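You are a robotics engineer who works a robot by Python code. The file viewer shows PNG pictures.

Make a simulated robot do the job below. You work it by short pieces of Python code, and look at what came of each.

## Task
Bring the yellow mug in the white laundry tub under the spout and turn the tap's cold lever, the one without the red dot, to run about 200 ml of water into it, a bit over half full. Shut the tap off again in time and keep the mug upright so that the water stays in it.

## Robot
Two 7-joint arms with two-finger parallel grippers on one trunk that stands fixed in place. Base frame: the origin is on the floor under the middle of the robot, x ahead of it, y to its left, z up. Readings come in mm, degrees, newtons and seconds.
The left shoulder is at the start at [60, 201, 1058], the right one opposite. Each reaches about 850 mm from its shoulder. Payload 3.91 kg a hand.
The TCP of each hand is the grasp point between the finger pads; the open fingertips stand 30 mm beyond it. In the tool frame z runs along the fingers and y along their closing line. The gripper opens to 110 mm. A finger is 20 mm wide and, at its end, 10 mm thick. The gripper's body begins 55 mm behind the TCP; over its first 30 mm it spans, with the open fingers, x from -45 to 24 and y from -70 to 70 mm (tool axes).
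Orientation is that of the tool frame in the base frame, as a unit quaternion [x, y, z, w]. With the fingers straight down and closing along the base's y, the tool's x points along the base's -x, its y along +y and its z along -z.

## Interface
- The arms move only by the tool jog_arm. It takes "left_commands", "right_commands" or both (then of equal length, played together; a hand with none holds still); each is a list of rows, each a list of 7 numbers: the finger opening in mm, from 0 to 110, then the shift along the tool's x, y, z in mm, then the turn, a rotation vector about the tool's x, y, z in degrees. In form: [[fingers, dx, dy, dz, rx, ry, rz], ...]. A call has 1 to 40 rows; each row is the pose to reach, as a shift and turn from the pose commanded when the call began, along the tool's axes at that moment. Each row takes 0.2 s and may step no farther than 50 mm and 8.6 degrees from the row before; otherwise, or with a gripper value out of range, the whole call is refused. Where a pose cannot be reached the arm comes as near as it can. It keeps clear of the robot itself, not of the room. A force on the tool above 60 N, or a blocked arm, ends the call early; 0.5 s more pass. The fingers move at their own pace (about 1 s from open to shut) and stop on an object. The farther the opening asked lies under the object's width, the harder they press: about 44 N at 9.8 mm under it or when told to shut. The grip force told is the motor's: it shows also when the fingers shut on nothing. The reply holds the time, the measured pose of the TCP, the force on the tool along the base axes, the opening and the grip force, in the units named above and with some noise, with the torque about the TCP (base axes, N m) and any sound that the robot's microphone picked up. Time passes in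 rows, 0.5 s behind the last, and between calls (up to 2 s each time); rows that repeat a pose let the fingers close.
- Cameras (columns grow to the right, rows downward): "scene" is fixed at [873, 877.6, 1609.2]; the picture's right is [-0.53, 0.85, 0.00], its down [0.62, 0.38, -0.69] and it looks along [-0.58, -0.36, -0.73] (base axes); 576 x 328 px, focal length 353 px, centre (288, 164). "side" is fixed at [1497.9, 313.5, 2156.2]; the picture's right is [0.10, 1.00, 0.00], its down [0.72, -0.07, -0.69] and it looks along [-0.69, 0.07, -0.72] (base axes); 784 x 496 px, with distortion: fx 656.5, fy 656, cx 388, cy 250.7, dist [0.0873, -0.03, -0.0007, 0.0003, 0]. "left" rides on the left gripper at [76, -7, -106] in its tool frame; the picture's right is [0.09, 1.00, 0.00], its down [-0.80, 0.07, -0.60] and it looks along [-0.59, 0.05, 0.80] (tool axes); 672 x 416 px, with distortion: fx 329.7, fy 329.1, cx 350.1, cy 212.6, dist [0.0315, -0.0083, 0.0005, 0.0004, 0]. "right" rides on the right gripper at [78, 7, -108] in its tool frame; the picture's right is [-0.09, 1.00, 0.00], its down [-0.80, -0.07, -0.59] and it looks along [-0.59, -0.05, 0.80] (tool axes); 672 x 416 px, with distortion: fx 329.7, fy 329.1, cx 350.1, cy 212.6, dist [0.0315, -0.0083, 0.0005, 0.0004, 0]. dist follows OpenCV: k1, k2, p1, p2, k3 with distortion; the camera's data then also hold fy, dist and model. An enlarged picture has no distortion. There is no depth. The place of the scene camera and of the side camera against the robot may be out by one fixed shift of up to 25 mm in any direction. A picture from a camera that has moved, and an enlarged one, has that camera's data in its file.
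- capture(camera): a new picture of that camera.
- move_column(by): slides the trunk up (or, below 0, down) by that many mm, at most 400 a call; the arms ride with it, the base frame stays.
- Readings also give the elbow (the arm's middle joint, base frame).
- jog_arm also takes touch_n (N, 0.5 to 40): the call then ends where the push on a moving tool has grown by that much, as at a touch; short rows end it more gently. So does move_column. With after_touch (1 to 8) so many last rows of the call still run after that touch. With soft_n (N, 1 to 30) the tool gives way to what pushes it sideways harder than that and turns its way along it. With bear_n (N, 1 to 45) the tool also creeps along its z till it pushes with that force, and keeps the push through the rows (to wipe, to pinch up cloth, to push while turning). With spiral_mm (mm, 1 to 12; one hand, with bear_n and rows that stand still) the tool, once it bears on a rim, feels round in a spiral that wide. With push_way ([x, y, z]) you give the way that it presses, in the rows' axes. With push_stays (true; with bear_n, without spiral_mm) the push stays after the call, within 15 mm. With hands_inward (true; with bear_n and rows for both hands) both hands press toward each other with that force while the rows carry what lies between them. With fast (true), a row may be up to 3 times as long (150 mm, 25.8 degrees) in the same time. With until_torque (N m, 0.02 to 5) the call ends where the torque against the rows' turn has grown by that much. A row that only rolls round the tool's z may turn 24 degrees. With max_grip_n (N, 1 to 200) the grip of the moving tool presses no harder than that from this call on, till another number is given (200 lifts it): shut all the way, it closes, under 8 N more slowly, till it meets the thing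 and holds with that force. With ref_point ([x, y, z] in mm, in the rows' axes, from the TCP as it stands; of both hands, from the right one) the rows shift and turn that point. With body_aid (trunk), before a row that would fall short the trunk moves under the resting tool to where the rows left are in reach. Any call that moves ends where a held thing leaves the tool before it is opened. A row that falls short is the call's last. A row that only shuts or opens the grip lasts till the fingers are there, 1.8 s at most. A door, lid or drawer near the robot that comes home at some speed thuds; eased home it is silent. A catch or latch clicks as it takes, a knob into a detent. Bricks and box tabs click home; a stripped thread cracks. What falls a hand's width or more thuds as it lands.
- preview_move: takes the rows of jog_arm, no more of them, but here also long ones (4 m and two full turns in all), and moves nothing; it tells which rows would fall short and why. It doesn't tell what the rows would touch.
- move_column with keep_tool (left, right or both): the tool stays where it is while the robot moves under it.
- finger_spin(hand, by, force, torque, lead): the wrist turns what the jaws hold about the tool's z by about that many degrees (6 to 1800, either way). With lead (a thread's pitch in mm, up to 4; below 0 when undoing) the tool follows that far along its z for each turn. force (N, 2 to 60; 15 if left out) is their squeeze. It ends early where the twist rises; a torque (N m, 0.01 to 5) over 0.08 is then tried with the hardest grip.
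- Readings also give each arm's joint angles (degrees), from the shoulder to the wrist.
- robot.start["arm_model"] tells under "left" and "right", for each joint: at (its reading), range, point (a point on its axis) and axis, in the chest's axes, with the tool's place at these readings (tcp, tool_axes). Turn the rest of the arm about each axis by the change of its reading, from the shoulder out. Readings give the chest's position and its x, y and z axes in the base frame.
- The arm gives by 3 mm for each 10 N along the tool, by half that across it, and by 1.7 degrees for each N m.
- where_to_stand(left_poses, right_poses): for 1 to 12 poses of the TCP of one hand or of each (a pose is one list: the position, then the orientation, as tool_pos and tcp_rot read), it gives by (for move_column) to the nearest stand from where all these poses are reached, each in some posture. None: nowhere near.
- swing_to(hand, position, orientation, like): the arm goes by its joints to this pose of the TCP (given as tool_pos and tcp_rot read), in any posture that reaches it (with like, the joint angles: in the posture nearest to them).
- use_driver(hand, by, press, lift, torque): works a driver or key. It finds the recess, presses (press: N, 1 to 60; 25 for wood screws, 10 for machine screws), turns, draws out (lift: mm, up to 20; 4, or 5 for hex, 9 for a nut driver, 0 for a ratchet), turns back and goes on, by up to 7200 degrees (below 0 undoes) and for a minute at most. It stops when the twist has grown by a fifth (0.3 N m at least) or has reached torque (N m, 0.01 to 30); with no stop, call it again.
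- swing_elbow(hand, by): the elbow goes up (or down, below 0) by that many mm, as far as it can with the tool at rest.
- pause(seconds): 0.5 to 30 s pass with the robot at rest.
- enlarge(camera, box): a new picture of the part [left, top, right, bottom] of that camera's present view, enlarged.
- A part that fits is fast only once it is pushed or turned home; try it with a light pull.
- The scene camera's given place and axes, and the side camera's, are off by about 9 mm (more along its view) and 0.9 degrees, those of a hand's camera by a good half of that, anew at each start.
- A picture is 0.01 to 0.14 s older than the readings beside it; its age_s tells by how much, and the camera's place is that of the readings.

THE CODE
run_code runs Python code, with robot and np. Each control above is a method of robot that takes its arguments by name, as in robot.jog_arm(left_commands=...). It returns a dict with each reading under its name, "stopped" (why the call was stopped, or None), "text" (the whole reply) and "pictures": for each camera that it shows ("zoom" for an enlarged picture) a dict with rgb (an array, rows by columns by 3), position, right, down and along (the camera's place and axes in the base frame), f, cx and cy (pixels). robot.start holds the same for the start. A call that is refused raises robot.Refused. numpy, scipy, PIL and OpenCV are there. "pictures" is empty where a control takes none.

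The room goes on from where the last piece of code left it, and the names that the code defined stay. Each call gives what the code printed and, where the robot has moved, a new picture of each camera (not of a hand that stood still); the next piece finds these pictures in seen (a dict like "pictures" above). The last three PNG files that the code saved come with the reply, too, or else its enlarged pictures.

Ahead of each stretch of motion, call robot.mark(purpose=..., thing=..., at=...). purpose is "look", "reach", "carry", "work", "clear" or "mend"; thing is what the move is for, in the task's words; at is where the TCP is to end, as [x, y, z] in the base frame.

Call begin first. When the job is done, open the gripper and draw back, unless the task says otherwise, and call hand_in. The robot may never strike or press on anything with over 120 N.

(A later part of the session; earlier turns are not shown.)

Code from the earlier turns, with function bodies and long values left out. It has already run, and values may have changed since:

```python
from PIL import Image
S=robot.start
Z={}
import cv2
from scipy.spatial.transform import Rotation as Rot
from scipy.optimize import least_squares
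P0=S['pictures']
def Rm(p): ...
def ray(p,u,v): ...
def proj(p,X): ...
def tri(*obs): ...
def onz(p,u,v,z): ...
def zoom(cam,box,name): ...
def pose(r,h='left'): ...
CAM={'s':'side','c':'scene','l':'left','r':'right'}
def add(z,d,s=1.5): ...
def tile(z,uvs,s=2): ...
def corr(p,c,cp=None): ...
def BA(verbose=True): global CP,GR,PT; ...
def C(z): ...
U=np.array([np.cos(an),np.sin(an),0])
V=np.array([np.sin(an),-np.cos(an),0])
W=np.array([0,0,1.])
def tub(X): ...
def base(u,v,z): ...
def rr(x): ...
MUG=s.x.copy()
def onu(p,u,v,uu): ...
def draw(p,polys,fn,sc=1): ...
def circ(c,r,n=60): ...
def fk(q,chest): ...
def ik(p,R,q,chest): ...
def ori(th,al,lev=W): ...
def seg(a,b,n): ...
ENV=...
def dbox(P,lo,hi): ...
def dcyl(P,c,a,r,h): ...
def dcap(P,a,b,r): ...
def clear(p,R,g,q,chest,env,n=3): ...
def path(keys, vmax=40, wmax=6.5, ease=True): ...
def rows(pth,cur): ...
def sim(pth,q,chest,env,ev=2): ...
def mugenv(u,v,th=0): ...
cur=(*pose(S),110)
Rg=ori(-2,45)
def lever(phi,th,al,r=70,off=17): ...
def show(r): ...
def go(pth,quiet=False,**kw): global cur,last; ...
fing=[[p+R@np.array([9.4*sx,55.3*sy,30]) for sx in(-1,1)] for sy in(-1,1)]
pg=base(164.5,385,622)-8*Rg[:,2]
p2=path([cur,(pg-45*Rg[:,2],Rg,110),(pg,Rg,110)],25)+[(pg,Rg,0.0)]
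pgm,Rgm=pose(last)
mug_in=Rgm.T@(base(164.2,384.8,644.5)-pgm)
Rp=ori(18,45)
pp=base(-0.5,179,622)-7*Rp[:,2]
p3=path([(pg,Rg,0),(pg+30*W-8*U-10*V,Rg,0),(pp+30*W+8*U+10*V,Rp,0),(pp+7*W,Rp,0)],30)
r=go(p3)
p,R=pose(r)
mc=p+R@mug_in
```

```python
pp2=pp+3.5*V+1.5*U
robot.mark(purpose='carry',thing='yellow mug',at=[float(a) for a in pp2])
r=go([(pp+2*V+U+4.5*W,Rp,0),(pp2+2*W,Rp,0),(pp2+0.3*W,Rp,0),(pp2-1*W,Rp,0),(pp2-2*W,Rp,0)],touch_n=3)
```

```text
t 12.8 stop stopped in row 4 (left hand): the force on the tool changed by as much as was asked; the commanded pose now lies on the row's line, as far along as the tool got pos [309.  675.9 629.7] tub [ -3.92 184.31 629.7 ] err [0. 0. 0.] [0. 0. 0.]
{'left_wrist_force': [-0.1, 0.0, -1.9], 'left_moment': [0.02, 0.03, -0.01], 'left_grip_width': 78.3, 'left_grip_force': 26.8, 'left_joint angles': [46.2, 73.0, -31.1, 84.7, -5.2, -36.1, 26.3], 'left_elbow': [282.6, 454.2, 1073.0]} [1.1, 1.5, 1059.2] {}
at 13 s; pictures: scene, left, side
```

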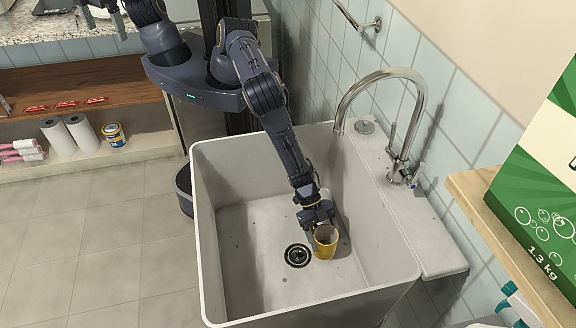

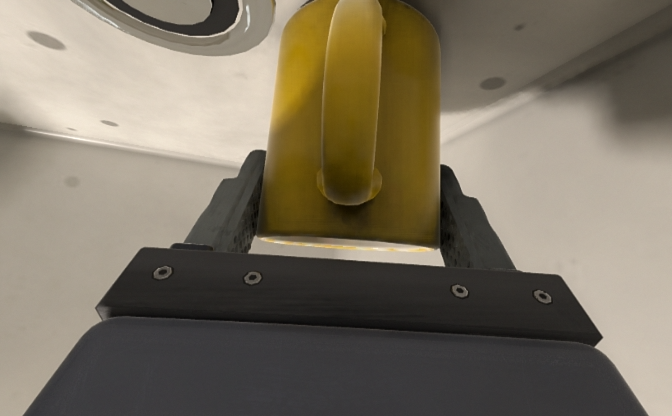

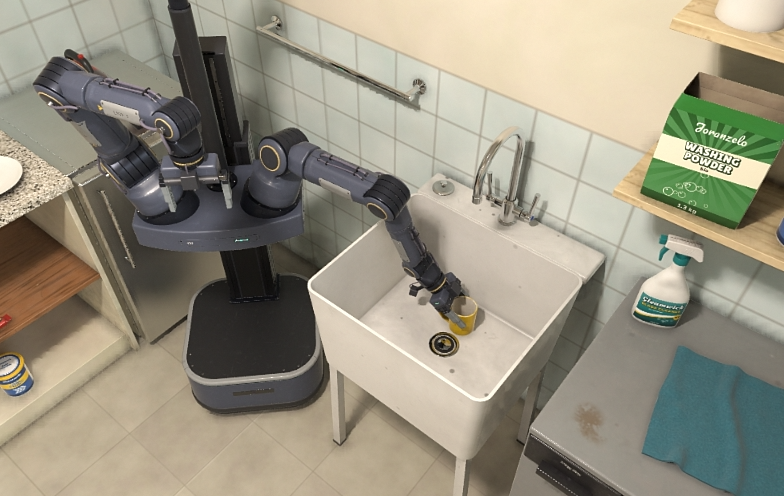

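```python
def clear(p,R,g,q,chest,env,n=4):
    _,_,pts,axs=fk(q,chest);out=[]
    for k,(P,r) in env.items():
        L=(P-p)@R;hw=max(59,g/2+16)
        d={'f+':dbox(L,[-10,g/2,-55],[10,g/2+15,30]),'f-':dbox(L,[-10,-g/2-15,-55],[10,-g/2,30]),'body':dbox(L,[-26,-hw,-118],[26,hw,-55]),'box':dbox(L,[-46,-18,-100],[0,18,-55]),
           'cam':np.linalg.norm(L-[90,-8,-126],axis=1)-24,'flange':dcyl(L,np.array([0,0,-160]),np.array([0,0,1.]),37,45),'wrist':dcyl(P,pts[5],axs[5],39,45),'fore':dcap(P,pts[3],pts[5],45),'upper':dcap(P,pts[1],pts[3],60)}
        b=min(d,key=lambda a:d[a].min());out.append((round(d[b].min()-r),k,b))
    return sorted(out)[:n]
def lever(phi,th,al,r=70,off=17):
    f=np.radians(phi);rad=np.cos(f)*W+np.sin(f)*V;lev=rad+0.103*U
    R=ori(th,al,lev/np.linalg.norm(lev));return base(65.7,-0.8,912)+r*lev-off*R[:,2],R
q=last['left_joint angles'];chest=np.array(last['chest position'])
pl0,Rl0=lever(0,52,7)
ppre=pl0-75*Rl0[:,2]-9*W
ps=cur[0];Rs=cur[1]
p4=path([(ps,Rs,108),(ps-25*Rs[:,2]+55*W,Rs,108),(base(-5,165,850),ori(36,20),65),(base(5,125,945),ori(48,9),38),(ppre,Rl0,34)])
q4=sim(p4,q,chest,{**ENV,**mugenv(0,181,20)},1)
p5=path([p4[-1],(pl0,Rl0,34)],20);q5=sim(p5,q4,chest,ENV,1)
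p6=[(*lever(f,52-.65*f,7-.1*f),13) for f in range(0,41,5)];q6=sim(p6,q5,chest,{**ENV,'stream':(seg((0,189,650),(0,189,1060),80),4)},1)
print(robot.preview_move(left_commands=rows(p4+p5+p6,cur))['text'])
```

```text
0 [ -8. 186. 642.] [ 46.  71. -31.  87.  -5. -36.  26.] [(12, 'mug', 'f+'), (28, 'handle', 'body'), (28, 'tub', 'f+'), (151, 'outlet', 'upper')]
1 [-16. 188. 672.] [ 44.  67. -32.  93.  -6. -37.  26.] [(12, 'mug', 'f+'), (33, 'tub', 'f+'), (57, 'handle', 'f+'), (153, 'outlet', 'fore')]
2 [-21. 190. 707.] [ 42.  61. -33.  98.  -8. -37.  26.] [(35, 'mug', 'f+'), (36, 'tub', 'f+'), (72, 'handle', 'f+'), (150, 'outlet', 'fore')]
3 [-19. 188. 738.] [ 39.  57. -34. 102.  -5. -38.  25.] [(38, 'tub', 'f+'), (66, 'mug', 'f+'), (96, 'handle', 'f+'), (140, 'body', 'body')]
4 [-16. 184. 767.] [ 35.  56. -37. 104.   2. -41.  23.] [(39, 'tub', 'f+'), (96, 'mug', 'f-'), (120, 'handle', 'f-'), (135, 'body', 'f+')]
5 [-12. 178. 795.] [ 31.  56. -41. 106.  12. -45.  21.] [(39, 'tub', 'f+'), (115, 'body', 'f+'), (126, 'mug', 'f-'), (143, 'valves', 'body')]
6 [ -8. 171. 824.] [ 27.  56. -43. 107.  22. -48.  18.] [(38, 'tub', 'f+'), (98, 'body', 'f+'), (130, 'valves', 'f+'), (142, 'hot', 'body')]
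7 [ -4. 164. 855.] [ 24.  55. -46. 107.  30. -49.  15.] [(37, 'tub', 'f+'), (86, 'body', 'f+'), (108, 'valves', 'f+'), (128, 'hot', 'f+')]
8 [ -1. 152. 892.] [ 21.  53. -49. 107.  38. -50.  11.] [(37, 'tub', 'f+'), (79, 'body', 'f+'), (88, 'valves', 'f+'), (101, 'riser', 'f+')]
9 [  3. 136. 928.] [ 18.  51. -52. 105.  45. -49.   6.] [(56, 'tub', 'f+'), (67, 'body', 'f+'), (76, 'valves', 'f+'), (77, 'outlet', 'box')]
10 [  7. 115. 956.] [ 18.  49. -55. 103.  49. -46.   1.] [(51, 'body', 'f+'), (51, 'outlet', 'box'), (58, 'riser', 'f+'), (64, 'valves', 'f+')]
11 [ 12.  93. 973.] [ 19.  48. -57. 101.  50. -44.  -3.] [(37, 'body', 'f+'), (37, 'riser', 'f+'), (39, 'outlet', 'box'), (55, 'valves', 'f+')]
12 [ 15.  77. 981.] [ 20.  48. -59.  99.  49. -42.  -4.] [(23, 'riser', 'f+'), (31, 'body', 'f+'), (37, 'outlet', 'box'), (53, 'valves', 'f+')]
13 [ 17.  71. 984.] [ 21.  48. -59.  99.  49. -41.  -5.] [(18, 'riser', 'f+'), (30, 'body', 'f+'), (37, 'outlet', 'box'), (53, 'valves', 'f+')]
0 [ 20.  67. 984.] [ 22.  48. -59.  98.  49. -41.  -5.] [(15, 'riser', 'f+'), (29, 'body', 'f+'), (38, 'outlet', 'box'), (52, 'valves', 'f+')]
1 [ 28.  57. 984.] [ 23.  49. -59.  95.  49. -39.  -5.] [(13, 'riser', 'f+'), (28, 'body', 'f+'), (40, 'outlet', 'body'), (49, 'valves', 'f+')]
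2 [ 38.  43. 984.] [ 26.  49. -58.  92.  48. -38.  -5.] [(13, 'riser', 'f+'), (29, 'body', 'f+'), (40, 'outlet', 'wrist'), (47, 'valves', 'f+')]
3 [ 49.  30. 984.] [ 28.  50. -58.  88.  48. -36.  -5.] [(13, 'riser', 'f+'), (30, 'outlet', 'wrist'), (31, 'body', 'f+'), (39, 'wall', 'f+')]
4 [ 56.  21. 984.] [ 30.  51. -58.  86.  48. -34.  -5.] [(13, 'riser', 'f+'), (23, 'outlet', 'wrist'), (29, 'wall', 'f+'), (32, 'body', 'f+')]
5 [ 61.  15. 984.] [ 31.  52. -58.  84.  49. -33.  -6.] [(13, 'riser', 'f+'), (20, 'outlet', 'wrist'), (23, 'wall', 'f+'), (28, 'body', 'body')]
6 [ 63.  12. 984.] [ 32.  52. -58.  83.  49. -33.  -6.] [(11, 'riser', 'body'), (19, 'outlet', 'wrist'), (21, 'wall', 'f+'), (27, 'body', 'body')]
0 [ 63.  12. 984.] [ 32.  52. -58.  83.  49. -33.  -6.] [(10, 'stream', 'wrist'), (11, 'riser', 'body'), (19, 'outlet', 'wrist'), (27, 'body', 'body')]
1 [ 62.  18. 984.] [ 32.  51. -57.  85.  41. -35.  -3.] [(12, 'riser', 'body'), (15, 'stream', 'wrist'), (29, 'body', 'body'), (29, 'outlet', 'wrist')]
2 [ 61.  23. 983.] [ 32.  50. -57.  87.  34. -38.  -1.] [(14, 'riser', 'body'), (22, 'stream', 'wrist'), (31, 'body', 'body'), (38, 'wall', 'f+')]
3 [ 60.  29. 981.] [ 32.  50. -57.  89.  27. -40.  -0.] [(16, 'riser', 'body'), (30, 'stream', 'wrist'), (32, 'body', 'body'), (33, 'tub', 'cam')]
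4 [ 60.  34. 979.] [ 33.  50. -57.  90.  21. -43.   0.] [(18, 'riser', 'body'), (28, 'tub', 'cam'), (29, 'stream', 'body'), (34, 'body', 'body')]
5 [ 59.  39. 977.] [ 33.  50. -57.  92.  16. -46.  -0.] [(18, 'riser', 'body'), (22, 'tub', 'cam'), (25, 'stream', 'body'), (34, 'body', 'body')]
6 [ 59.  43. 974.] [ 34.  51. -58.  93.  12. -49.  -1.] [(17, 'riser', 'body'), (18, 'tub', 'cam'), (25, 'stream', 'body'), (35, 'body', 'body')]
7 [ 58.  48. 970.] [ 34.  52. -59.  93.   8. -53.  -2.] [(15, 'tub', 'cam'), (16, 'riser', 'body'), (28, 'stream', 'body'), (35, 'body', 'body')]
8 [ 58.  52. 967.] [ 34.  54. -61.  94.   5. -56.  -3.] [(14, 'tub', 'cam'), (15, 'riser', 'body'), (27, 'valves', 'cam'), (32, 'stream', 'body')]
every row is in reach
at 13 s; pictures: scene, side
```

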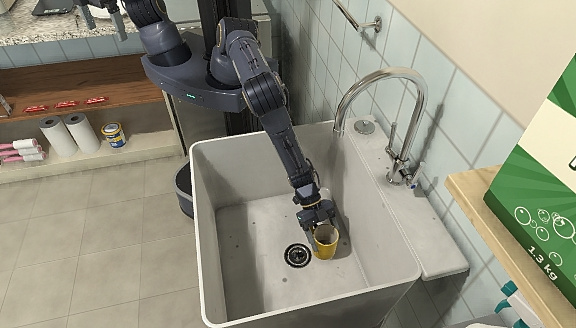

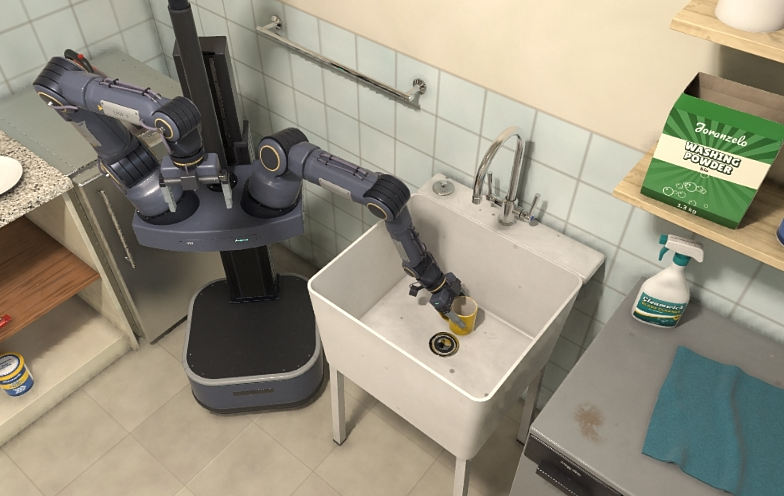

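```python
robot.mark(purpose='clear',thing='yellow mug',at=[float(a) for a in ps])
r=go([(ps,Rs,106)])
assert r['left_grip_width']>100
ppre=pl0-82*Rl0[:,2]-10*W
robot.mark(purpose='reach',thing="tap's cold lever",at=[float(a) for a in pl0])
p4=path([(ps,Rs,106),(ps-25*Rs[:,2]+55*W,Rs,106),(base(-5,165,850),ori(36,20),45),(base(4,127,945),ori(48,9),32),(ppre,Rl0,32)])
r=go(p4)
```

```text
t 13.6 stop None pos [308.6 675.6 628.8] tub [ -4.42 184.24 628.8 ] err [-0.4 -0.3 -0.9] [-0.15  0.03  0.06]
{'left_wrist_force': [0.7, -0.5, 0.7], 'left_mean force': [-0.16, 0.54, -0.93], 'left_moment': [0.01, 0.01, 0.01], 'left_grip_width': 106.4, 'left_grip_force': 0.1, 'left_joint angles': [46.1, 73.0, -31.1, 84.7, -5.1, -36.1, 26.3], 'left_elbow': [282.6, 454.2, 1073.0]} [1.0, 1.3, 1059.3] {}
t 16.9 stop None pos [246.9 760.8 985.7] tub [ 12.38  80.39 985.7 ] err [ 2.64 -2.68  1.63] [-0.28 -0.    0.44]
{'left_wrist_force': [-0.1, 0.6, -0.1], 'left_moment': [0.03, -0.01, -0.01], 'left_grip_width': 32.3, 'left_grip_force': 0.1, 'left_joint angles': [18.8, 47.3, -59.6, 100.2, 49.9, -42.3, -5.4], 'left_elbow': [295.0, 353.7, 1247.1]} [1.0, 1.1, 1059.2] {}
at 17 s; pictures: scene, left, side
```

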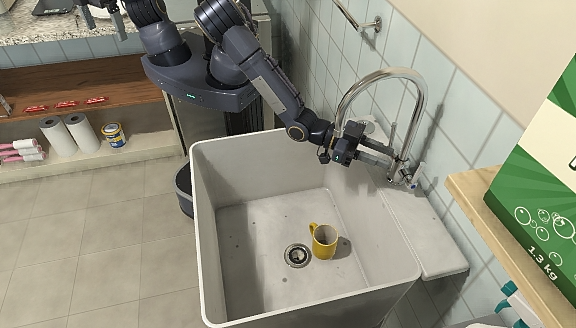

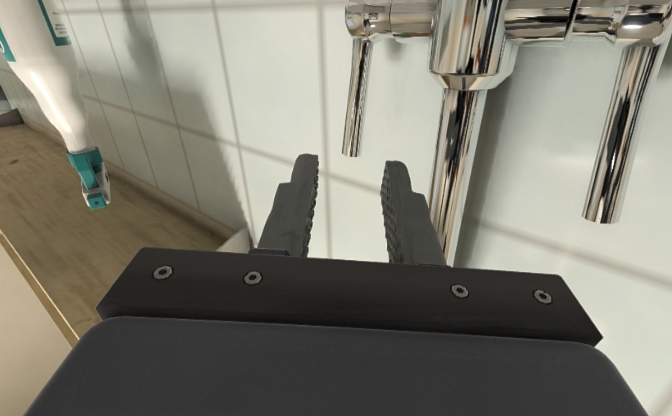

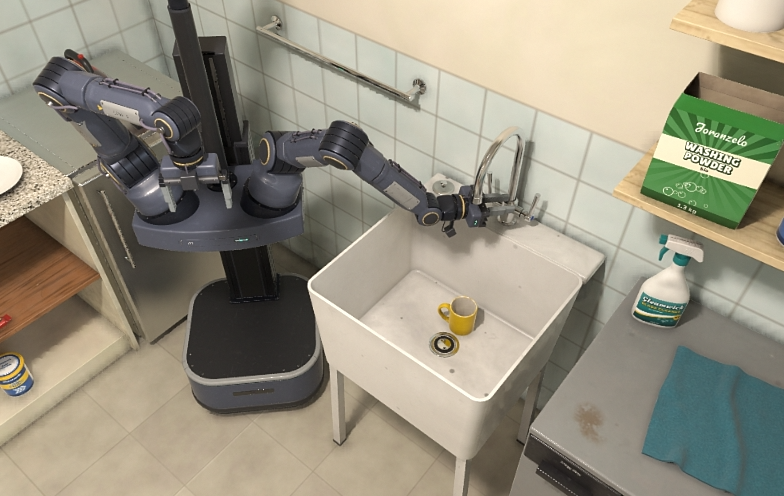

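```python
zoom('left',[260,0,672,250],'l_t2')
zoom('side',[460,165,555,240],'s_t2')
zoom('scene',[345,130,435,195],'c_t2')
p,R=pose(last)
for k in('cold','hot'): print(k,proj(C('l_t2'),PT[k]))
for z in('l_t2','s_t2','c_t2'):
    print(z,[(sx,sy,proj(C(z),p+R@np.array([9.4*sx,16.4*sy,30]))[0].round()) for sy in(-1,1) for sx in(-1,1)])
print(Z['l_t2']['position'],p+R@np.array([76,-7,-106]))
```

```text
cold [[151.09 259.91]]
hot [[558.35 371.97]]
l_t2 [(-1, -1, array([ 96., 314.])), (1, -1, array([ 98., 260.])), (-1, 1, array([199., 322.])), (1, 1, array([209., 270.]))]
s_t2 [(-1, -1, array([439., 271.])), (1, -1, array([425., 304.])), (-1, 1, array([411., 211.])), (1, 1, array([398., 244.]))]
c_t2 [(-1, -1, array([289., 163.])), (1, -1, array([276., 186.])), (-1, 1, array([306., 113.])), (1, 1, array([294., 137.]))]
[261.1 648.8 921.6] [261.81 647.29 922.81]
at 17 s; pictures: 046_zoom.png, 047_zoom.png, 048_zoom.png
```

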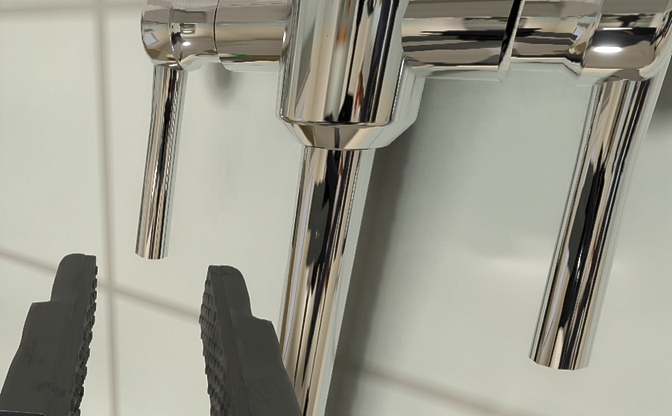

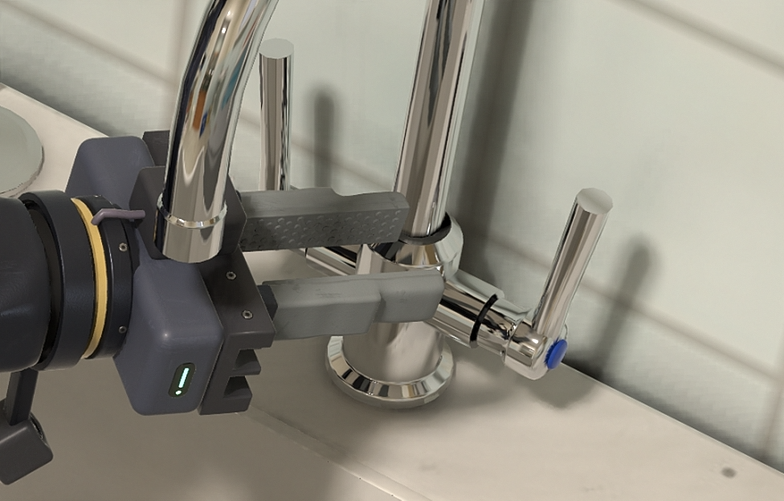

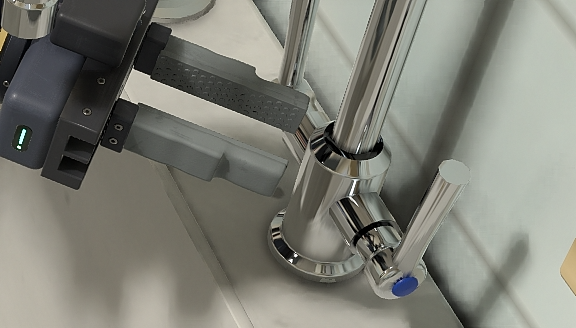

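```python
mc=base(-.5,181.5,644.5)
print(proj(corr(P0['side'],'s'),mc),proj(corr(P0['scene'],'c'),mc))
rr_=robot.enlarge(camera='side',box=[430,285,495,340]);Z['s_m']=rr_['pictures']['zoom']
print({k:v for k,v in rr_.items() if k!='pictures'})
zoom('scene',[305,218,347,262],'c_m')
for z in('s_m','c_m'):
    print({a:b for a,b in Z[z].items() if a!='rgb'})
    c=proj(C(z),mc-20*W)[0].astype(int);h=150 if z[0]=='s' else 130
    print(z,c-h)
    Image.fromarray(Z[z]['rgb'].astype(np.uint8)).crop((c[0]-h,c[1]-h,c[0]+h,c[1]+h)).resize((6*h,6*h),Image.BICUBIC).save(z+'.png')
```

```text
[[463.48 306.58]] [[325.71 234.6 ]]
{'stopped': None, 'text': '9.12 times; it has an f, cx and cy of its own', '9.12 times; it has an f, cx and cy of its own': ''}
{'position': array([1497.9,  313.5, 2156.2]), 'right': array([0.1, 1. , 0. ]), 'down': array([ 0.72, -0.07, -0.69]), 'along': array([-0.69,  0.07, -0.72]), 'f': 5987.6, 'cx': -285.9, 'cy': -312.5, 'age_s': 0.023}
s_m [245  85]
{'position': array([ 873. ,  877.6, 1609.2]), 'right': array([-0.53,  0.85,  0.  ]), 'down': array([ 0.62,  0.38, -0.69]), 'along': array([-0.58, -0.36, -0.73]), 'f': 2630.6, 'cx': 4.7, 'cy': -402.5, 'age_s': 0.033}
c_m [151  19]
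at 17 s; pictures: s_m.png, c_m.png
```

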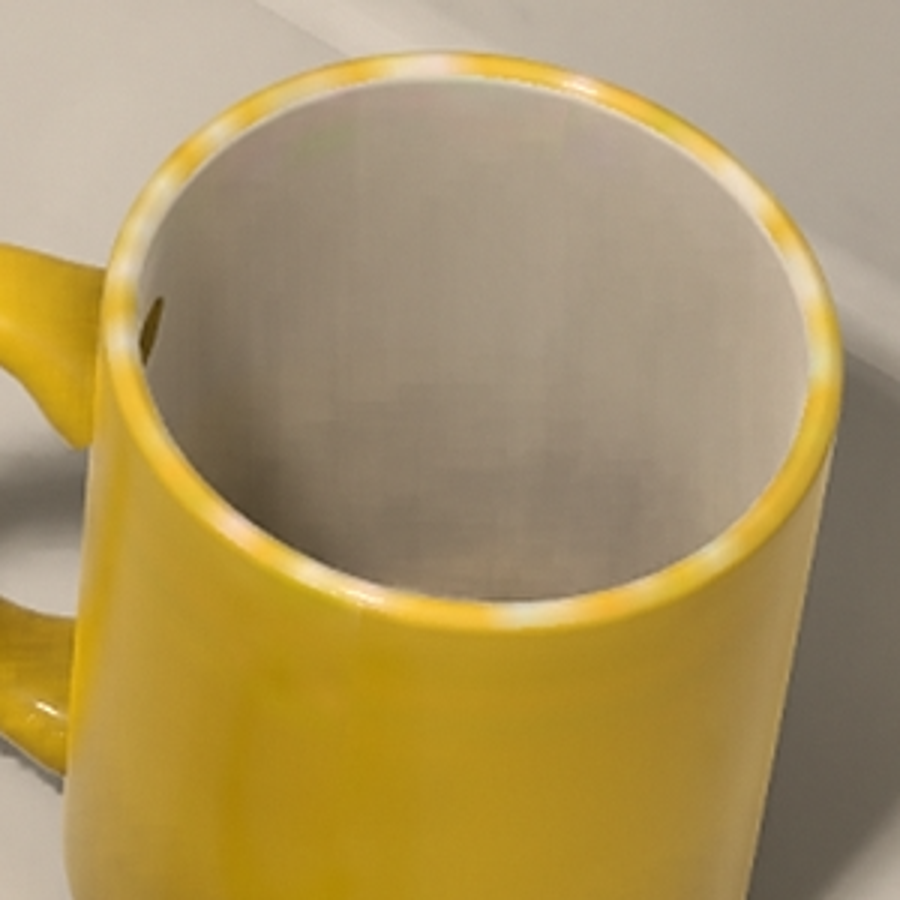

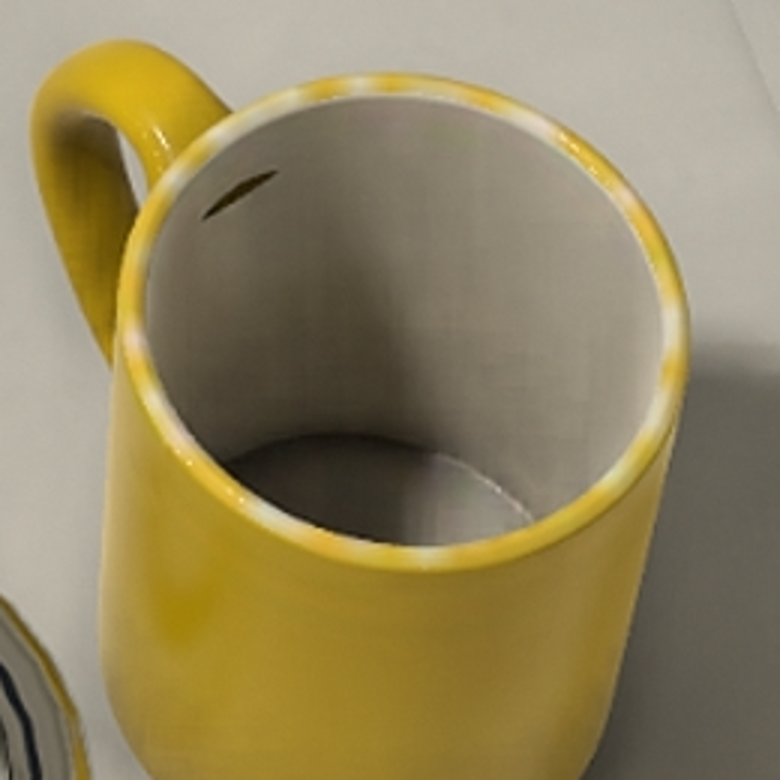

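```python
def cv_(z,uv):
    o={'s_m':(245,85),'c_m':(151,19)}[z];return (uv[0]+.5)/3-.5+o[0],(uv[1]+.5)/3-.5+o[1]
outer={'s_m':[(102,320),(440,50),(843,365),(510,631),(200,513),(750,163)],'c_m':[(117,305),(390,72),(690,340),(425,572),(190,483),(620,170)]}
inner={'s_m':[(138,320),(450,80),(809,360),(505,601),(240,508),(720,181)],'c_m':[(146,305),(390,97),(663,335),(425,546),(220,470),(600,188)]}
def rr(x):
    return [np.linalg.norm(onz(C(z),*cv_(z,uv),x[2])[:2]-x[:2])-x[3+j] for j,D in enumerate((outer,inner)) for z in D for uv in D[z]]
s=least_squares(rr,[*mc,40,36]);M2=s.x;print(M2,tub(M2[:3]),s.fun)
bot=[(232,459),(280,440),(340,433),(400,441),(450,458),(500,486),(530,518)]
s=least_squares(lambda x:[np.linalg.norm(onz(C('c_m'),*cv_('c_m',uv),x[0])[:2]-M2[:2])-x[1] for uv in bot],[556,35]);print(s.x,s.fun)
s=least_squares(lambda x:[np.linalg.norm(onz(C('c_m'),*cv_('c_m',uv),x[0])[:2]-M2[:2])-M2[4] for uv in bot],[556]);print(s.x,s.fun)
# bottom as first seen
b2={'s_mug':[(362,378),(385,375),(412,382),(440,401)],'c_mug':[(210,268),(222,251),(245,241),(270,248),(285,264)]}
s=least_squares(lambda x:[np.linalg.norm(onz(C(z),*uv,x[0])[:2]-MUG[:2])-x[1] for z in b2 for uv in b2[z]],[556,35]);print(s.x,s.fun)
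draw(C('s_m'),[circ([*M2[:2],z],M2[3]) for z in (M2[2],557,550.5)],'a.png',1.5)
```

```text
[310.7  680.39 646.07  39.93  35.88] [  0.46 182.34 646.07] [-0.03  0.05 -0.44  0.06 -0.49  0.06 -0.3   0.24 -0.23  0.02  0.75  0.32  0.15 -0.15 -0.03  0.08 -0.22 -0.2  -0.28  0.07  0.09  0.09  0.29  0.11]
[560.1   33.36] [-0.27 -0.06 -0.04 -0.11  0.02  0.45  0.02]
[555.54] [-0.6  -0.06  0.19  0.16  0.19  0.35 -0.39]
[559.33  33.31] [-0.81  0.17  0.05  0.04 -0.84  0.09  0.88  0.12  0.29]
at 17 s; pictures: a.png
```

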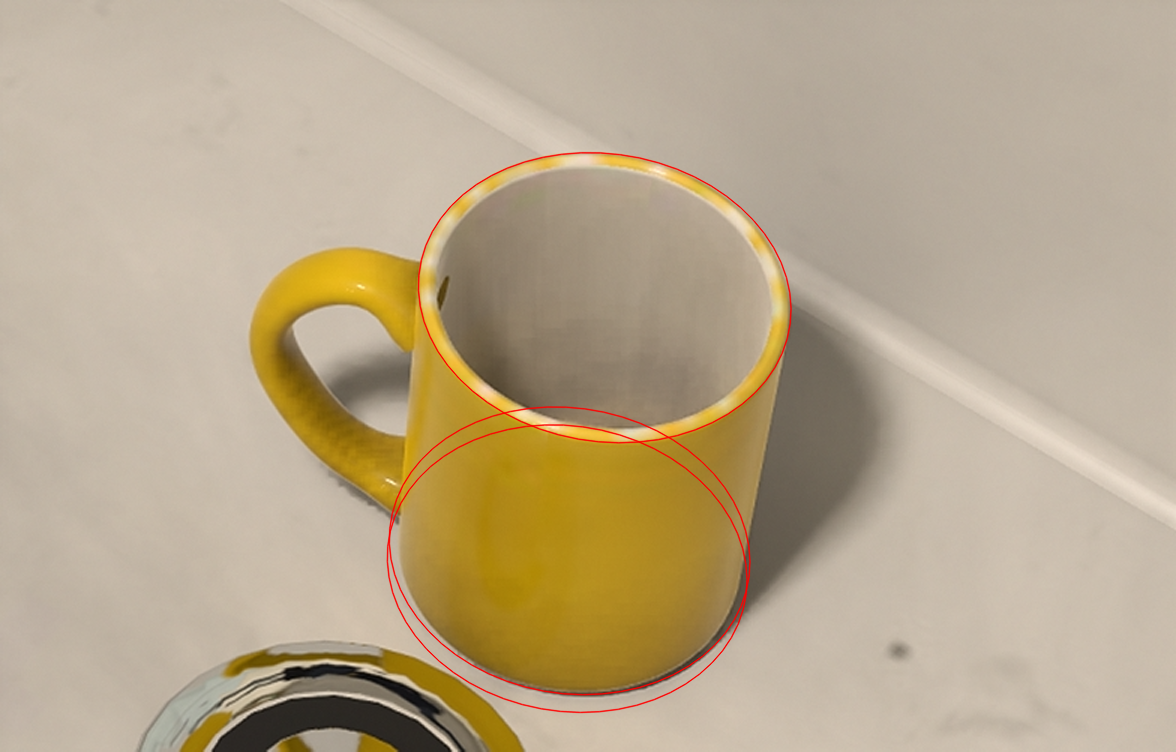

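```python
def rin(z): return np.interp(z,[558,562,585,646],[33.6,34.2,35.2,35.8])
def vol(z):
    zz=np.linspace(558.5,z,50);return float(np.mean(np.pi*rin(zz)**2)*(z-558.5)/1000)
print([(z,round(vol(z))) for z in range(560,650,5)])
ZS=np.arange(646,552,-0.25);AZ=np.radians(np.linspace(-65,65,260))
def unwrap(p,c):
    p=corr(p,c);d=M2[:2]-p['position'][:2];a0=np.arctan2(d[1],d[0])
    zz,aa=np.meshgrid(ZS,a0-AZ,indexing='ij');r_=rin(zz)
    X=np.stack([M2[0]+r_*np.cos(aa),M2[1]+r_*np.sin(aa),zz],-1).reshape(-1,3)
    Xc=(X-p['position'])@Rm(p).T;uv=(Xc[:,:2]/Xc[:,2:]*p['f']+[p['cx'],p['cy']]).reshape(*zz.shape,2).astype(np.float32)
    return cv2.remap(np.ascontiguousarray(p['rgb']).astype(np.uint8),uv[...,0],uv[...,1],cv2.INTER_CUBIC)
BOX={'s':[430,285,495,340],'c':[305,218,347,262]}
def panel(p,c,label=''):
    u=unwrap(p,c).copy()
    for z in range(560,646,10):
        y=int((646-z)*4);cv2.line(u,(0,y),(12,y),(255,0,0),1);cv2.line(u,(248,y),(260,y),(255,0,0),1);cv2.putText(u,str(z),(14,y+4),0,.35,(255,0,0),1)
    x0,y0,h={'s':(245,60,300),'c':(151,0,260)}[c]
    cr=cv2.resize(np.ascontiguousarray(p['rgb'][y0:y0+h,x0:x0+h]).astype(np.uint8),(260,260),interpolation=cv2.INTER_CUBIC)
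    cv2.putText(cr,label,(2,14),0,.5,(255,0,0),1)
    return np.vstack([u,cr])
def snap(c): return robot.enlarge(camera=CAM[c],box=BOX[c])['pictures']['zoom']
Image.fromarray(np.hstack([panel(Z['s_m'],'s'),panel(Z['c_m'],'c')])).save('lv.png')
p_,R_=pose(S);mo=R_.T@(P0['left']['position']-p_);mR=Rm(P0['left'])@R_
def pose_from_cam(pic):
    R=Rm(pic).T@mR;return pic['position']-R@mo,R
import time
t0=time.time();c_=robot.capture(camera='left');print(time.time()-t0,c_.keys())
p,R=pose_from_cam(c_['pictures']['left']);print(mo,p,p-cur[0],np.degrees(Rot.from_matrix(cur[1].T@R).as_rotvec()))
X,e=tri((C('s_lev'),578,234),(C('c_lev'),406,125),(C('l_t2'),152,256));print('tip',tub(X),e)
X,e=tri((C('s_lev'),532,360),(C('c_lev'),342,242),(C('l_t2'),170,67));print('foot',tub(X),e)
print('hub',proj(C('l_t2'),[base(65.7,-.8,z) for z in (910,912)]))
```

```text
[(560, 5), (565, 24), (570, 42), (575, 61), (580, 80), (585, 100), (590, 119), (595, 139), (600, 158), (605, 178), (610, 198), (615, 217), (620, 237), (625, 257), (630, 277), (635, 297), (640, 317), (645, 337)]
0.39654994010925293 dict_keys(['stopped', 'text', 'taken', 'pictures'])
[  76.11   -6.2  -105.75] [247.04 762.04 984.8 ] [ 2.79 -1.44  0.73] [-0.22 -0.13  0.34]
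tip [ 74.21  -1.06 996.61] [0.21 0.46 0.6 ]
foot [ 66.57  -1.19 923.66] [0.31 0.48 0.69]
hub [[173.5   24.56]
 [173.36  31.22]]
at 17 s; pictures: lv.png
```

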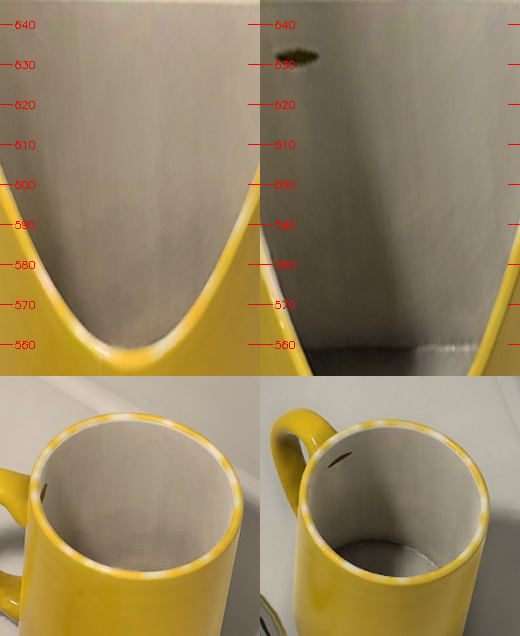

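```python
def lever(phi,th,al,r=70,off=16):
    f=np.radians(phi);rad=np.cos(f)*W+np.sin(f)*V;lev=rad+0.104*U
    R=ori(th,al,lev/np.linalg.norm(lev));return base(65.3,-1.1,911.5)+r*lev-off*R[:,2],R
cur=(cur[0]+np.array([2.4,-1.2,0.7]),cur[1],32)
pl0,Rl0=lever(0,52,6.5)
robot.mark(purpose='reach',thing="tap's cold lever",at=[float(a) for a in pl0])
r=go(path([cur,(pl0,Rl0,32)],20))
zoom('left',[250,60,480,280],'l_t3')
zoom('side',[440,160,555,245],'s_t3')
zoom('scene',[320,115,440,200],'c_t3')
p,R=pose_from_cam(Z['l_t3']);print(p-cur[0],R.T@(base(65.3+7.3,-1.1,981.5)-p))
```

```text
t 18.9 stop None pos [233.  843.9 983.2] tub [ 61.43  11.89 983.2 ] err [-0.63 -1.29 -0.11] [-0.2  -0.46  0.05]
{'left_wrist_force': [0.7, 0.8, -0.2], 'left_moment': [-0.01, -0.01, 0.02], 'left_grip_width': 32.3, 'left_grip_force': 0.1, 'left_joint angles': [31.5, 51.6, -58.1, 83.9, 48.4, -34.1, -5.3], 'left_elbow': [287.4, 405.7, 1208.6]} [1.0, 1.4, 1059.2] {}
[-1.1  -1.28  1.43] [ 1.25 -1.48 17.29]
at 19 s; pictures: scene, left, side, 053_zoom.png, 054_zoom.png, 055_zoom.png
```

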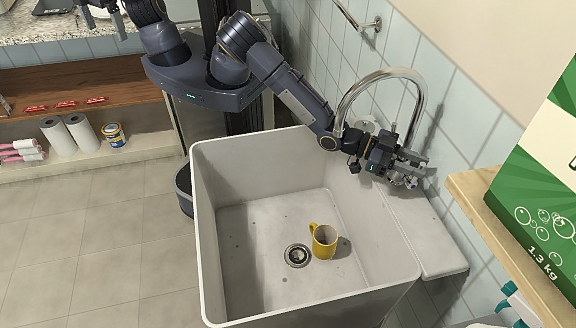

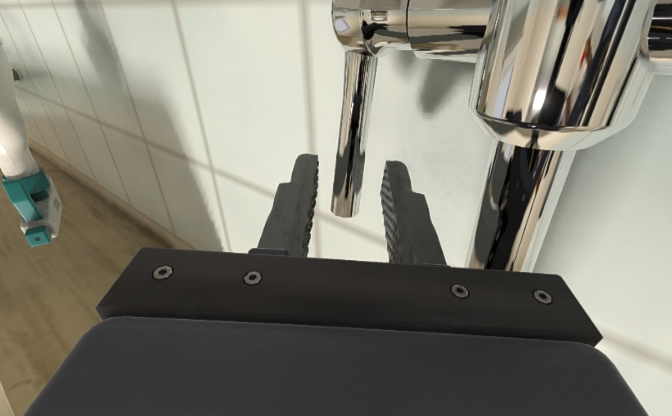

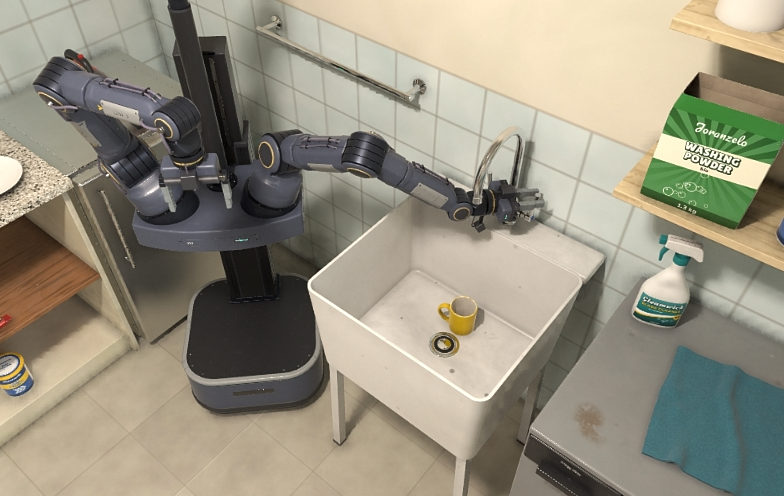

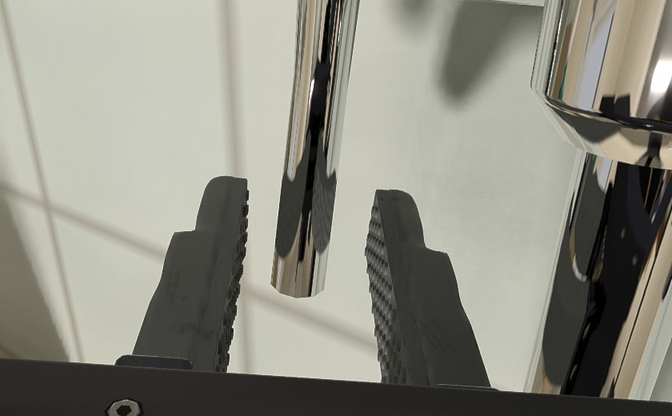

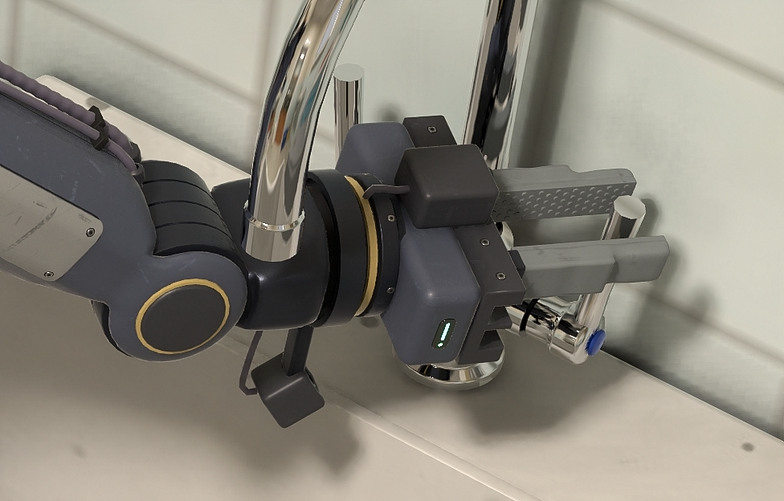

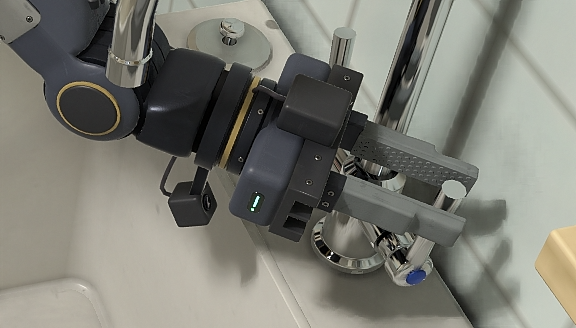

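```python
robot.mark(purpose='reach',thing="tap's cold lever",at=[float(a) for a in pl0])
r=go([(pl0,Rl0,0.0)],max_grip_n=22)
q=r['left_joint angles']
def LV(f): return (*lever(f,float(np.interp(f,[-5,0,10,40],[53,52,44.5,26])),6.5-.15*f),0.0)
_=sim([(*LV(f)[:2],13) for f in (0,2,4,7,10,15,20,25)],q,chest,{**ENV,'stream':(seg((-.8,189,650),(-.8,189,1060),80),4)},1)
```

```text
t 20.2 stop None pos [234.  844.7 984.6] tub [ 62.71  12.03 984.6 ] err [ 0.37 -0.49  1.29] [ 0.02 -0.04  0.55]
{'left_wrist_force': [3.1, 2.0, -0.1], 'left_mean force': [0.98, 0.59, 0.11], 'left_moment': [0.02, 0.04, -0.11], 'left_grip_width': 13.0, 'left_grip_force': 22.4, 'left_joint angles': [31.5, 51.5, -58.2, 83.8, 48.1, -33.7, -5.6], 'left_elbow': [287.4, 405.7, 1208.6]} [1.4, 1.7, 1059.1] {}
0 [ 63.  11. 983.] [ 32.  52. -58.  83.  49. -33.  -5.] [(10, 'riser', 'body'), (10, 'stream', 'wrist'), (21, 'outlet', 'wrist'), (25, 'body', 'body')]
1 [ 62.  14. 983.] [ 32.  52. -57.  84.  45. -35.  -4.] [(11, 'riser', 'body'), (13, 'stream', 'wrist'), (26, 'body', 'body'), (26, 'outlet', 'wrist')]
2 [ 62.  16. 983.] [ 32.  51. -57.  85.  41. -36.  -2.] [(11, 'riser', 'body'), (15, 'stream', 'wrist'), (26, 'body', 'body'), (31, 'outlet', 'wrist')]
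3 [ 62.  19. 982.] [ 33.  51. -57.  86.  36. -38.  -1.] [(12, 'riser', 'body'), (20, 'stream', 'wrist'), (27, 'body', 'body'), (34, 'wall', 'f+')]
4 [ 61.  22. 982.] [ 33.  50. -56.  88.  32. -39.   1.] [(13, 'riser', 'body'), (25, 'stream', 'wrist'), (28, 'body', 'body'), (34, 'tub', 'cam')]
5 [ 61.  28. 980.] [ 33.  50. -56.  89.  26. -42.   1.] [(15, 'riser', 'body'), (28, 'tub', 'cam'), (29, 'body', 'body'), (32, 'stream', 'wrist')]
6 [ 60.  33. 978.] [ 33.  51. -57.  90.  21. -45.   1.] [(16, 'riser', 'body'), (22, 'tub', 'cam'), (30, 'body', 'body'), (30, 'stream', 'body')]
7 [ 60.  38. 976.] [ 34.  52. -58.  91.  17. -48.   1.] [(16, 'riser', 'body'), (16, 'tub', 'cam'), (27, 'stream', 'body'), (31, 'body', 'body')]
at 20 s; pictures: scene, left, side
```

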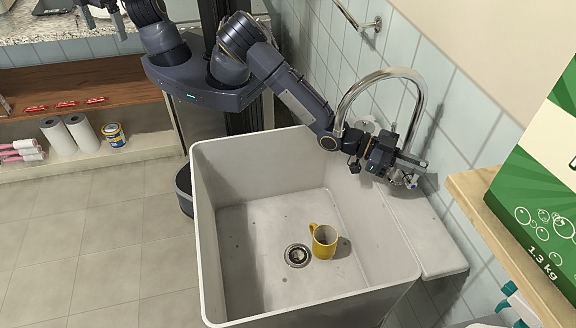

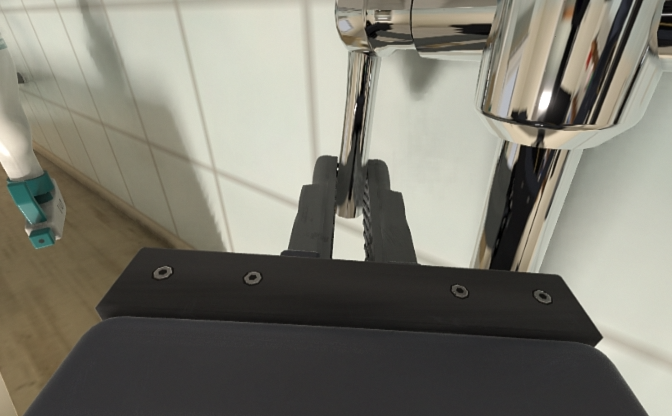

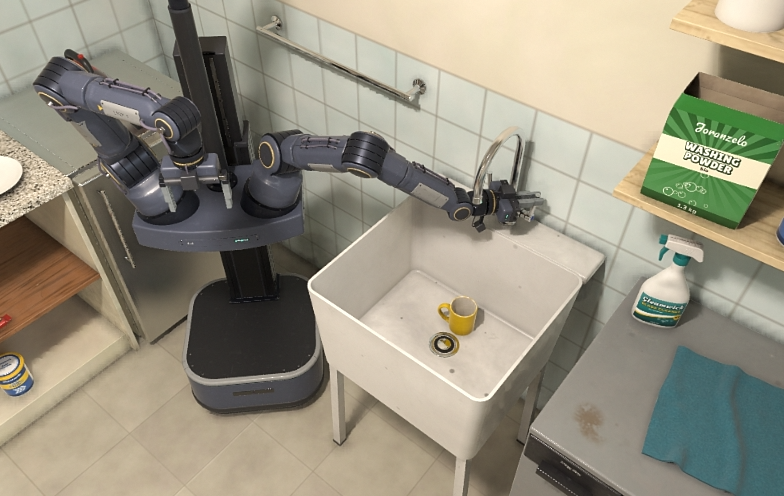

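```python
robot.mark(purpose='work',thing="tap's cold lever",at=[float(a) for a in LV(13)[0]])
r=go([LV(f) for f in (1.5,4,7,10,12,13)])
print([l for l in r['text'].split('\n') if not l.startswith(('left_','right_','chest','trunk'))])
LOG=[]
a=snap('c');b=snap('s');LOG.append((r['time'],a,b))
Image.fromarray(np.hstack([panel(b,'s'),panel(a,'c'),panel(Z['s_m'],'s','empty'),panel(Z['c_m'],'c','empty')])).save('lv.png')
```

```text
t 21.8 stop None pos [240.5 834.6 981.4] tub [ 60.14  23.77 981.4 ] err [-1.69  0.69  0.42] [-0.52 -0.54 -0.84]
{'left_wrist_force': [-0.9, 1.5, 0.2], 'left_moment': [0.18, -0.49, 0.06], 'left_grip_width': 13.1, 'left_grip_force': 23.0, 'left_joint angles': [33.0, 50.0, -56.4, 89.0, 28.5, -42.0, 1.5], 'left_elbow': [277.3, 407.3, 1217.8]} [0.8, 1.6, 1059.2] {}
['time: 21.8', "left joints allow a turn about the tool's z of: [320.0, -320.0]"]
at 23 s; pictures: scene, left, side, lv.png
```

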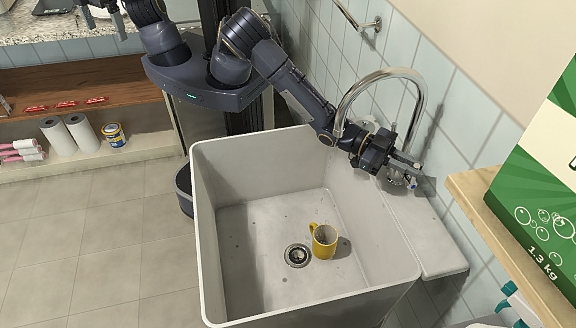

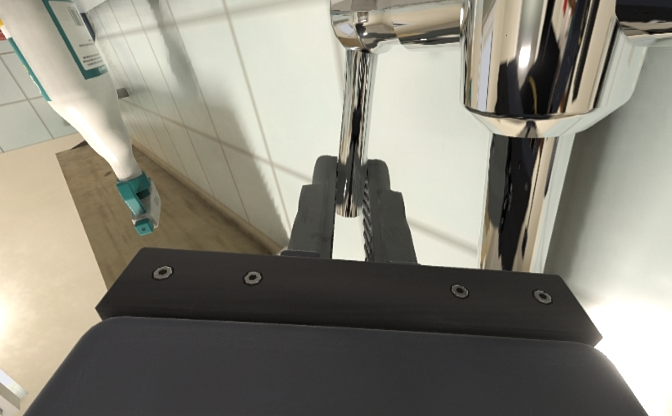

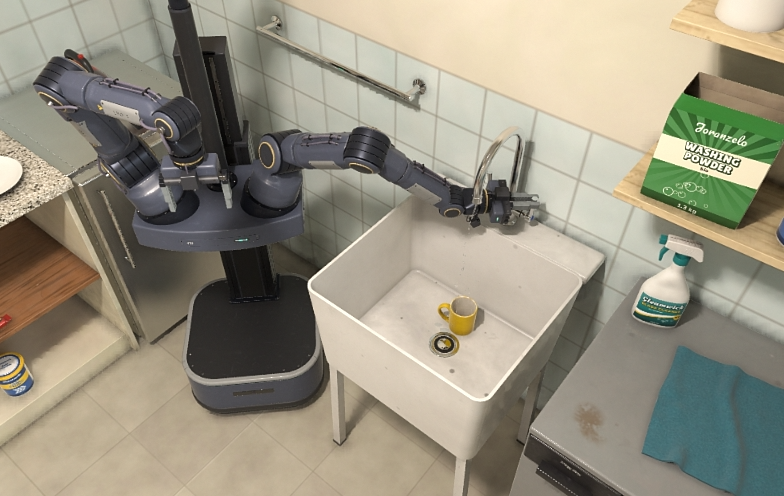

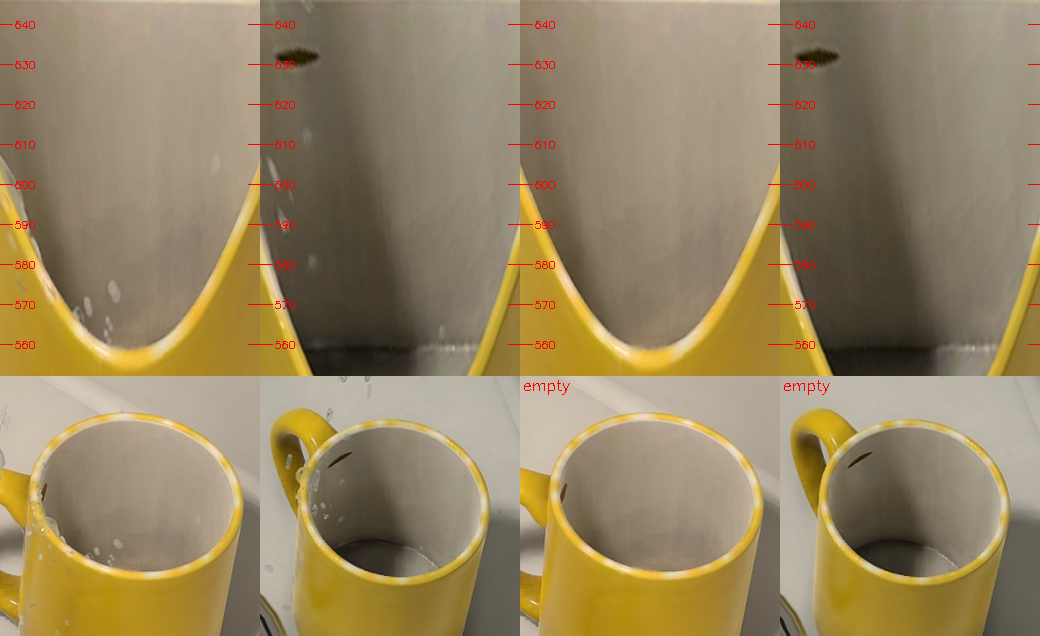

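```python
zoom('side',[410,180,520,335],'s_st')
zoom('scene',[290,115,370,255],'c_st')
robot.mark(purpose='mend',thing="tap's cold lever",at=[float(a) for a in LV(0)[0]])
r=go([LV(f) for f in (10,5,1,-0.7)])
zoom('side',[450,115,570,240],'s_tap2')
zoom('scene',[320,55,450,205],'c_tap2')
a=Z['s_st']['rgb'][:,230:560];b=Z['c_st']['rgb'][:,190:400]
Image.fromarray(np.hstack([cv2.resize(a,(660,1002),interpolation=cv2.INTER_CUBIC),cv2.resize(b,(642,1002),interpolation=cv2.INTER_CUBIC)]).astype(np.uint8)).save('st.png')
Image.fromarray(Z['s_tap2']['rgb'].astype(np.uint8)).save('t1.png');Image.fromarray(Z['c_tap2']['rgb'].astype(np.uint8)).save('t2.png')
```

```text
t 28.2 stop None pos [235.3 842.8 985. ] tub [ 62.28  14.3  985.  ] err [ 2.24 -3.    1.66] [0.34 0.13 0.85]
{'left_wrist_force': [4.5, -1.4, 0.6], 'left_moment': [-0.22, 0.3, -0.03], 'left_grip_width': 13.0, 'left_grip_force': 21.9, 'left_joint angles': [31.4, 51.1, -58.0, 84.0, 47.6, -33.4, -5.3], 'left_elbow': [283.8, 401.3, 1211.9]} [1.6, 1.1, 1059.2] {}
at 30 s; pictures: scene, left, side, st.png, t1.png, t2.png
```

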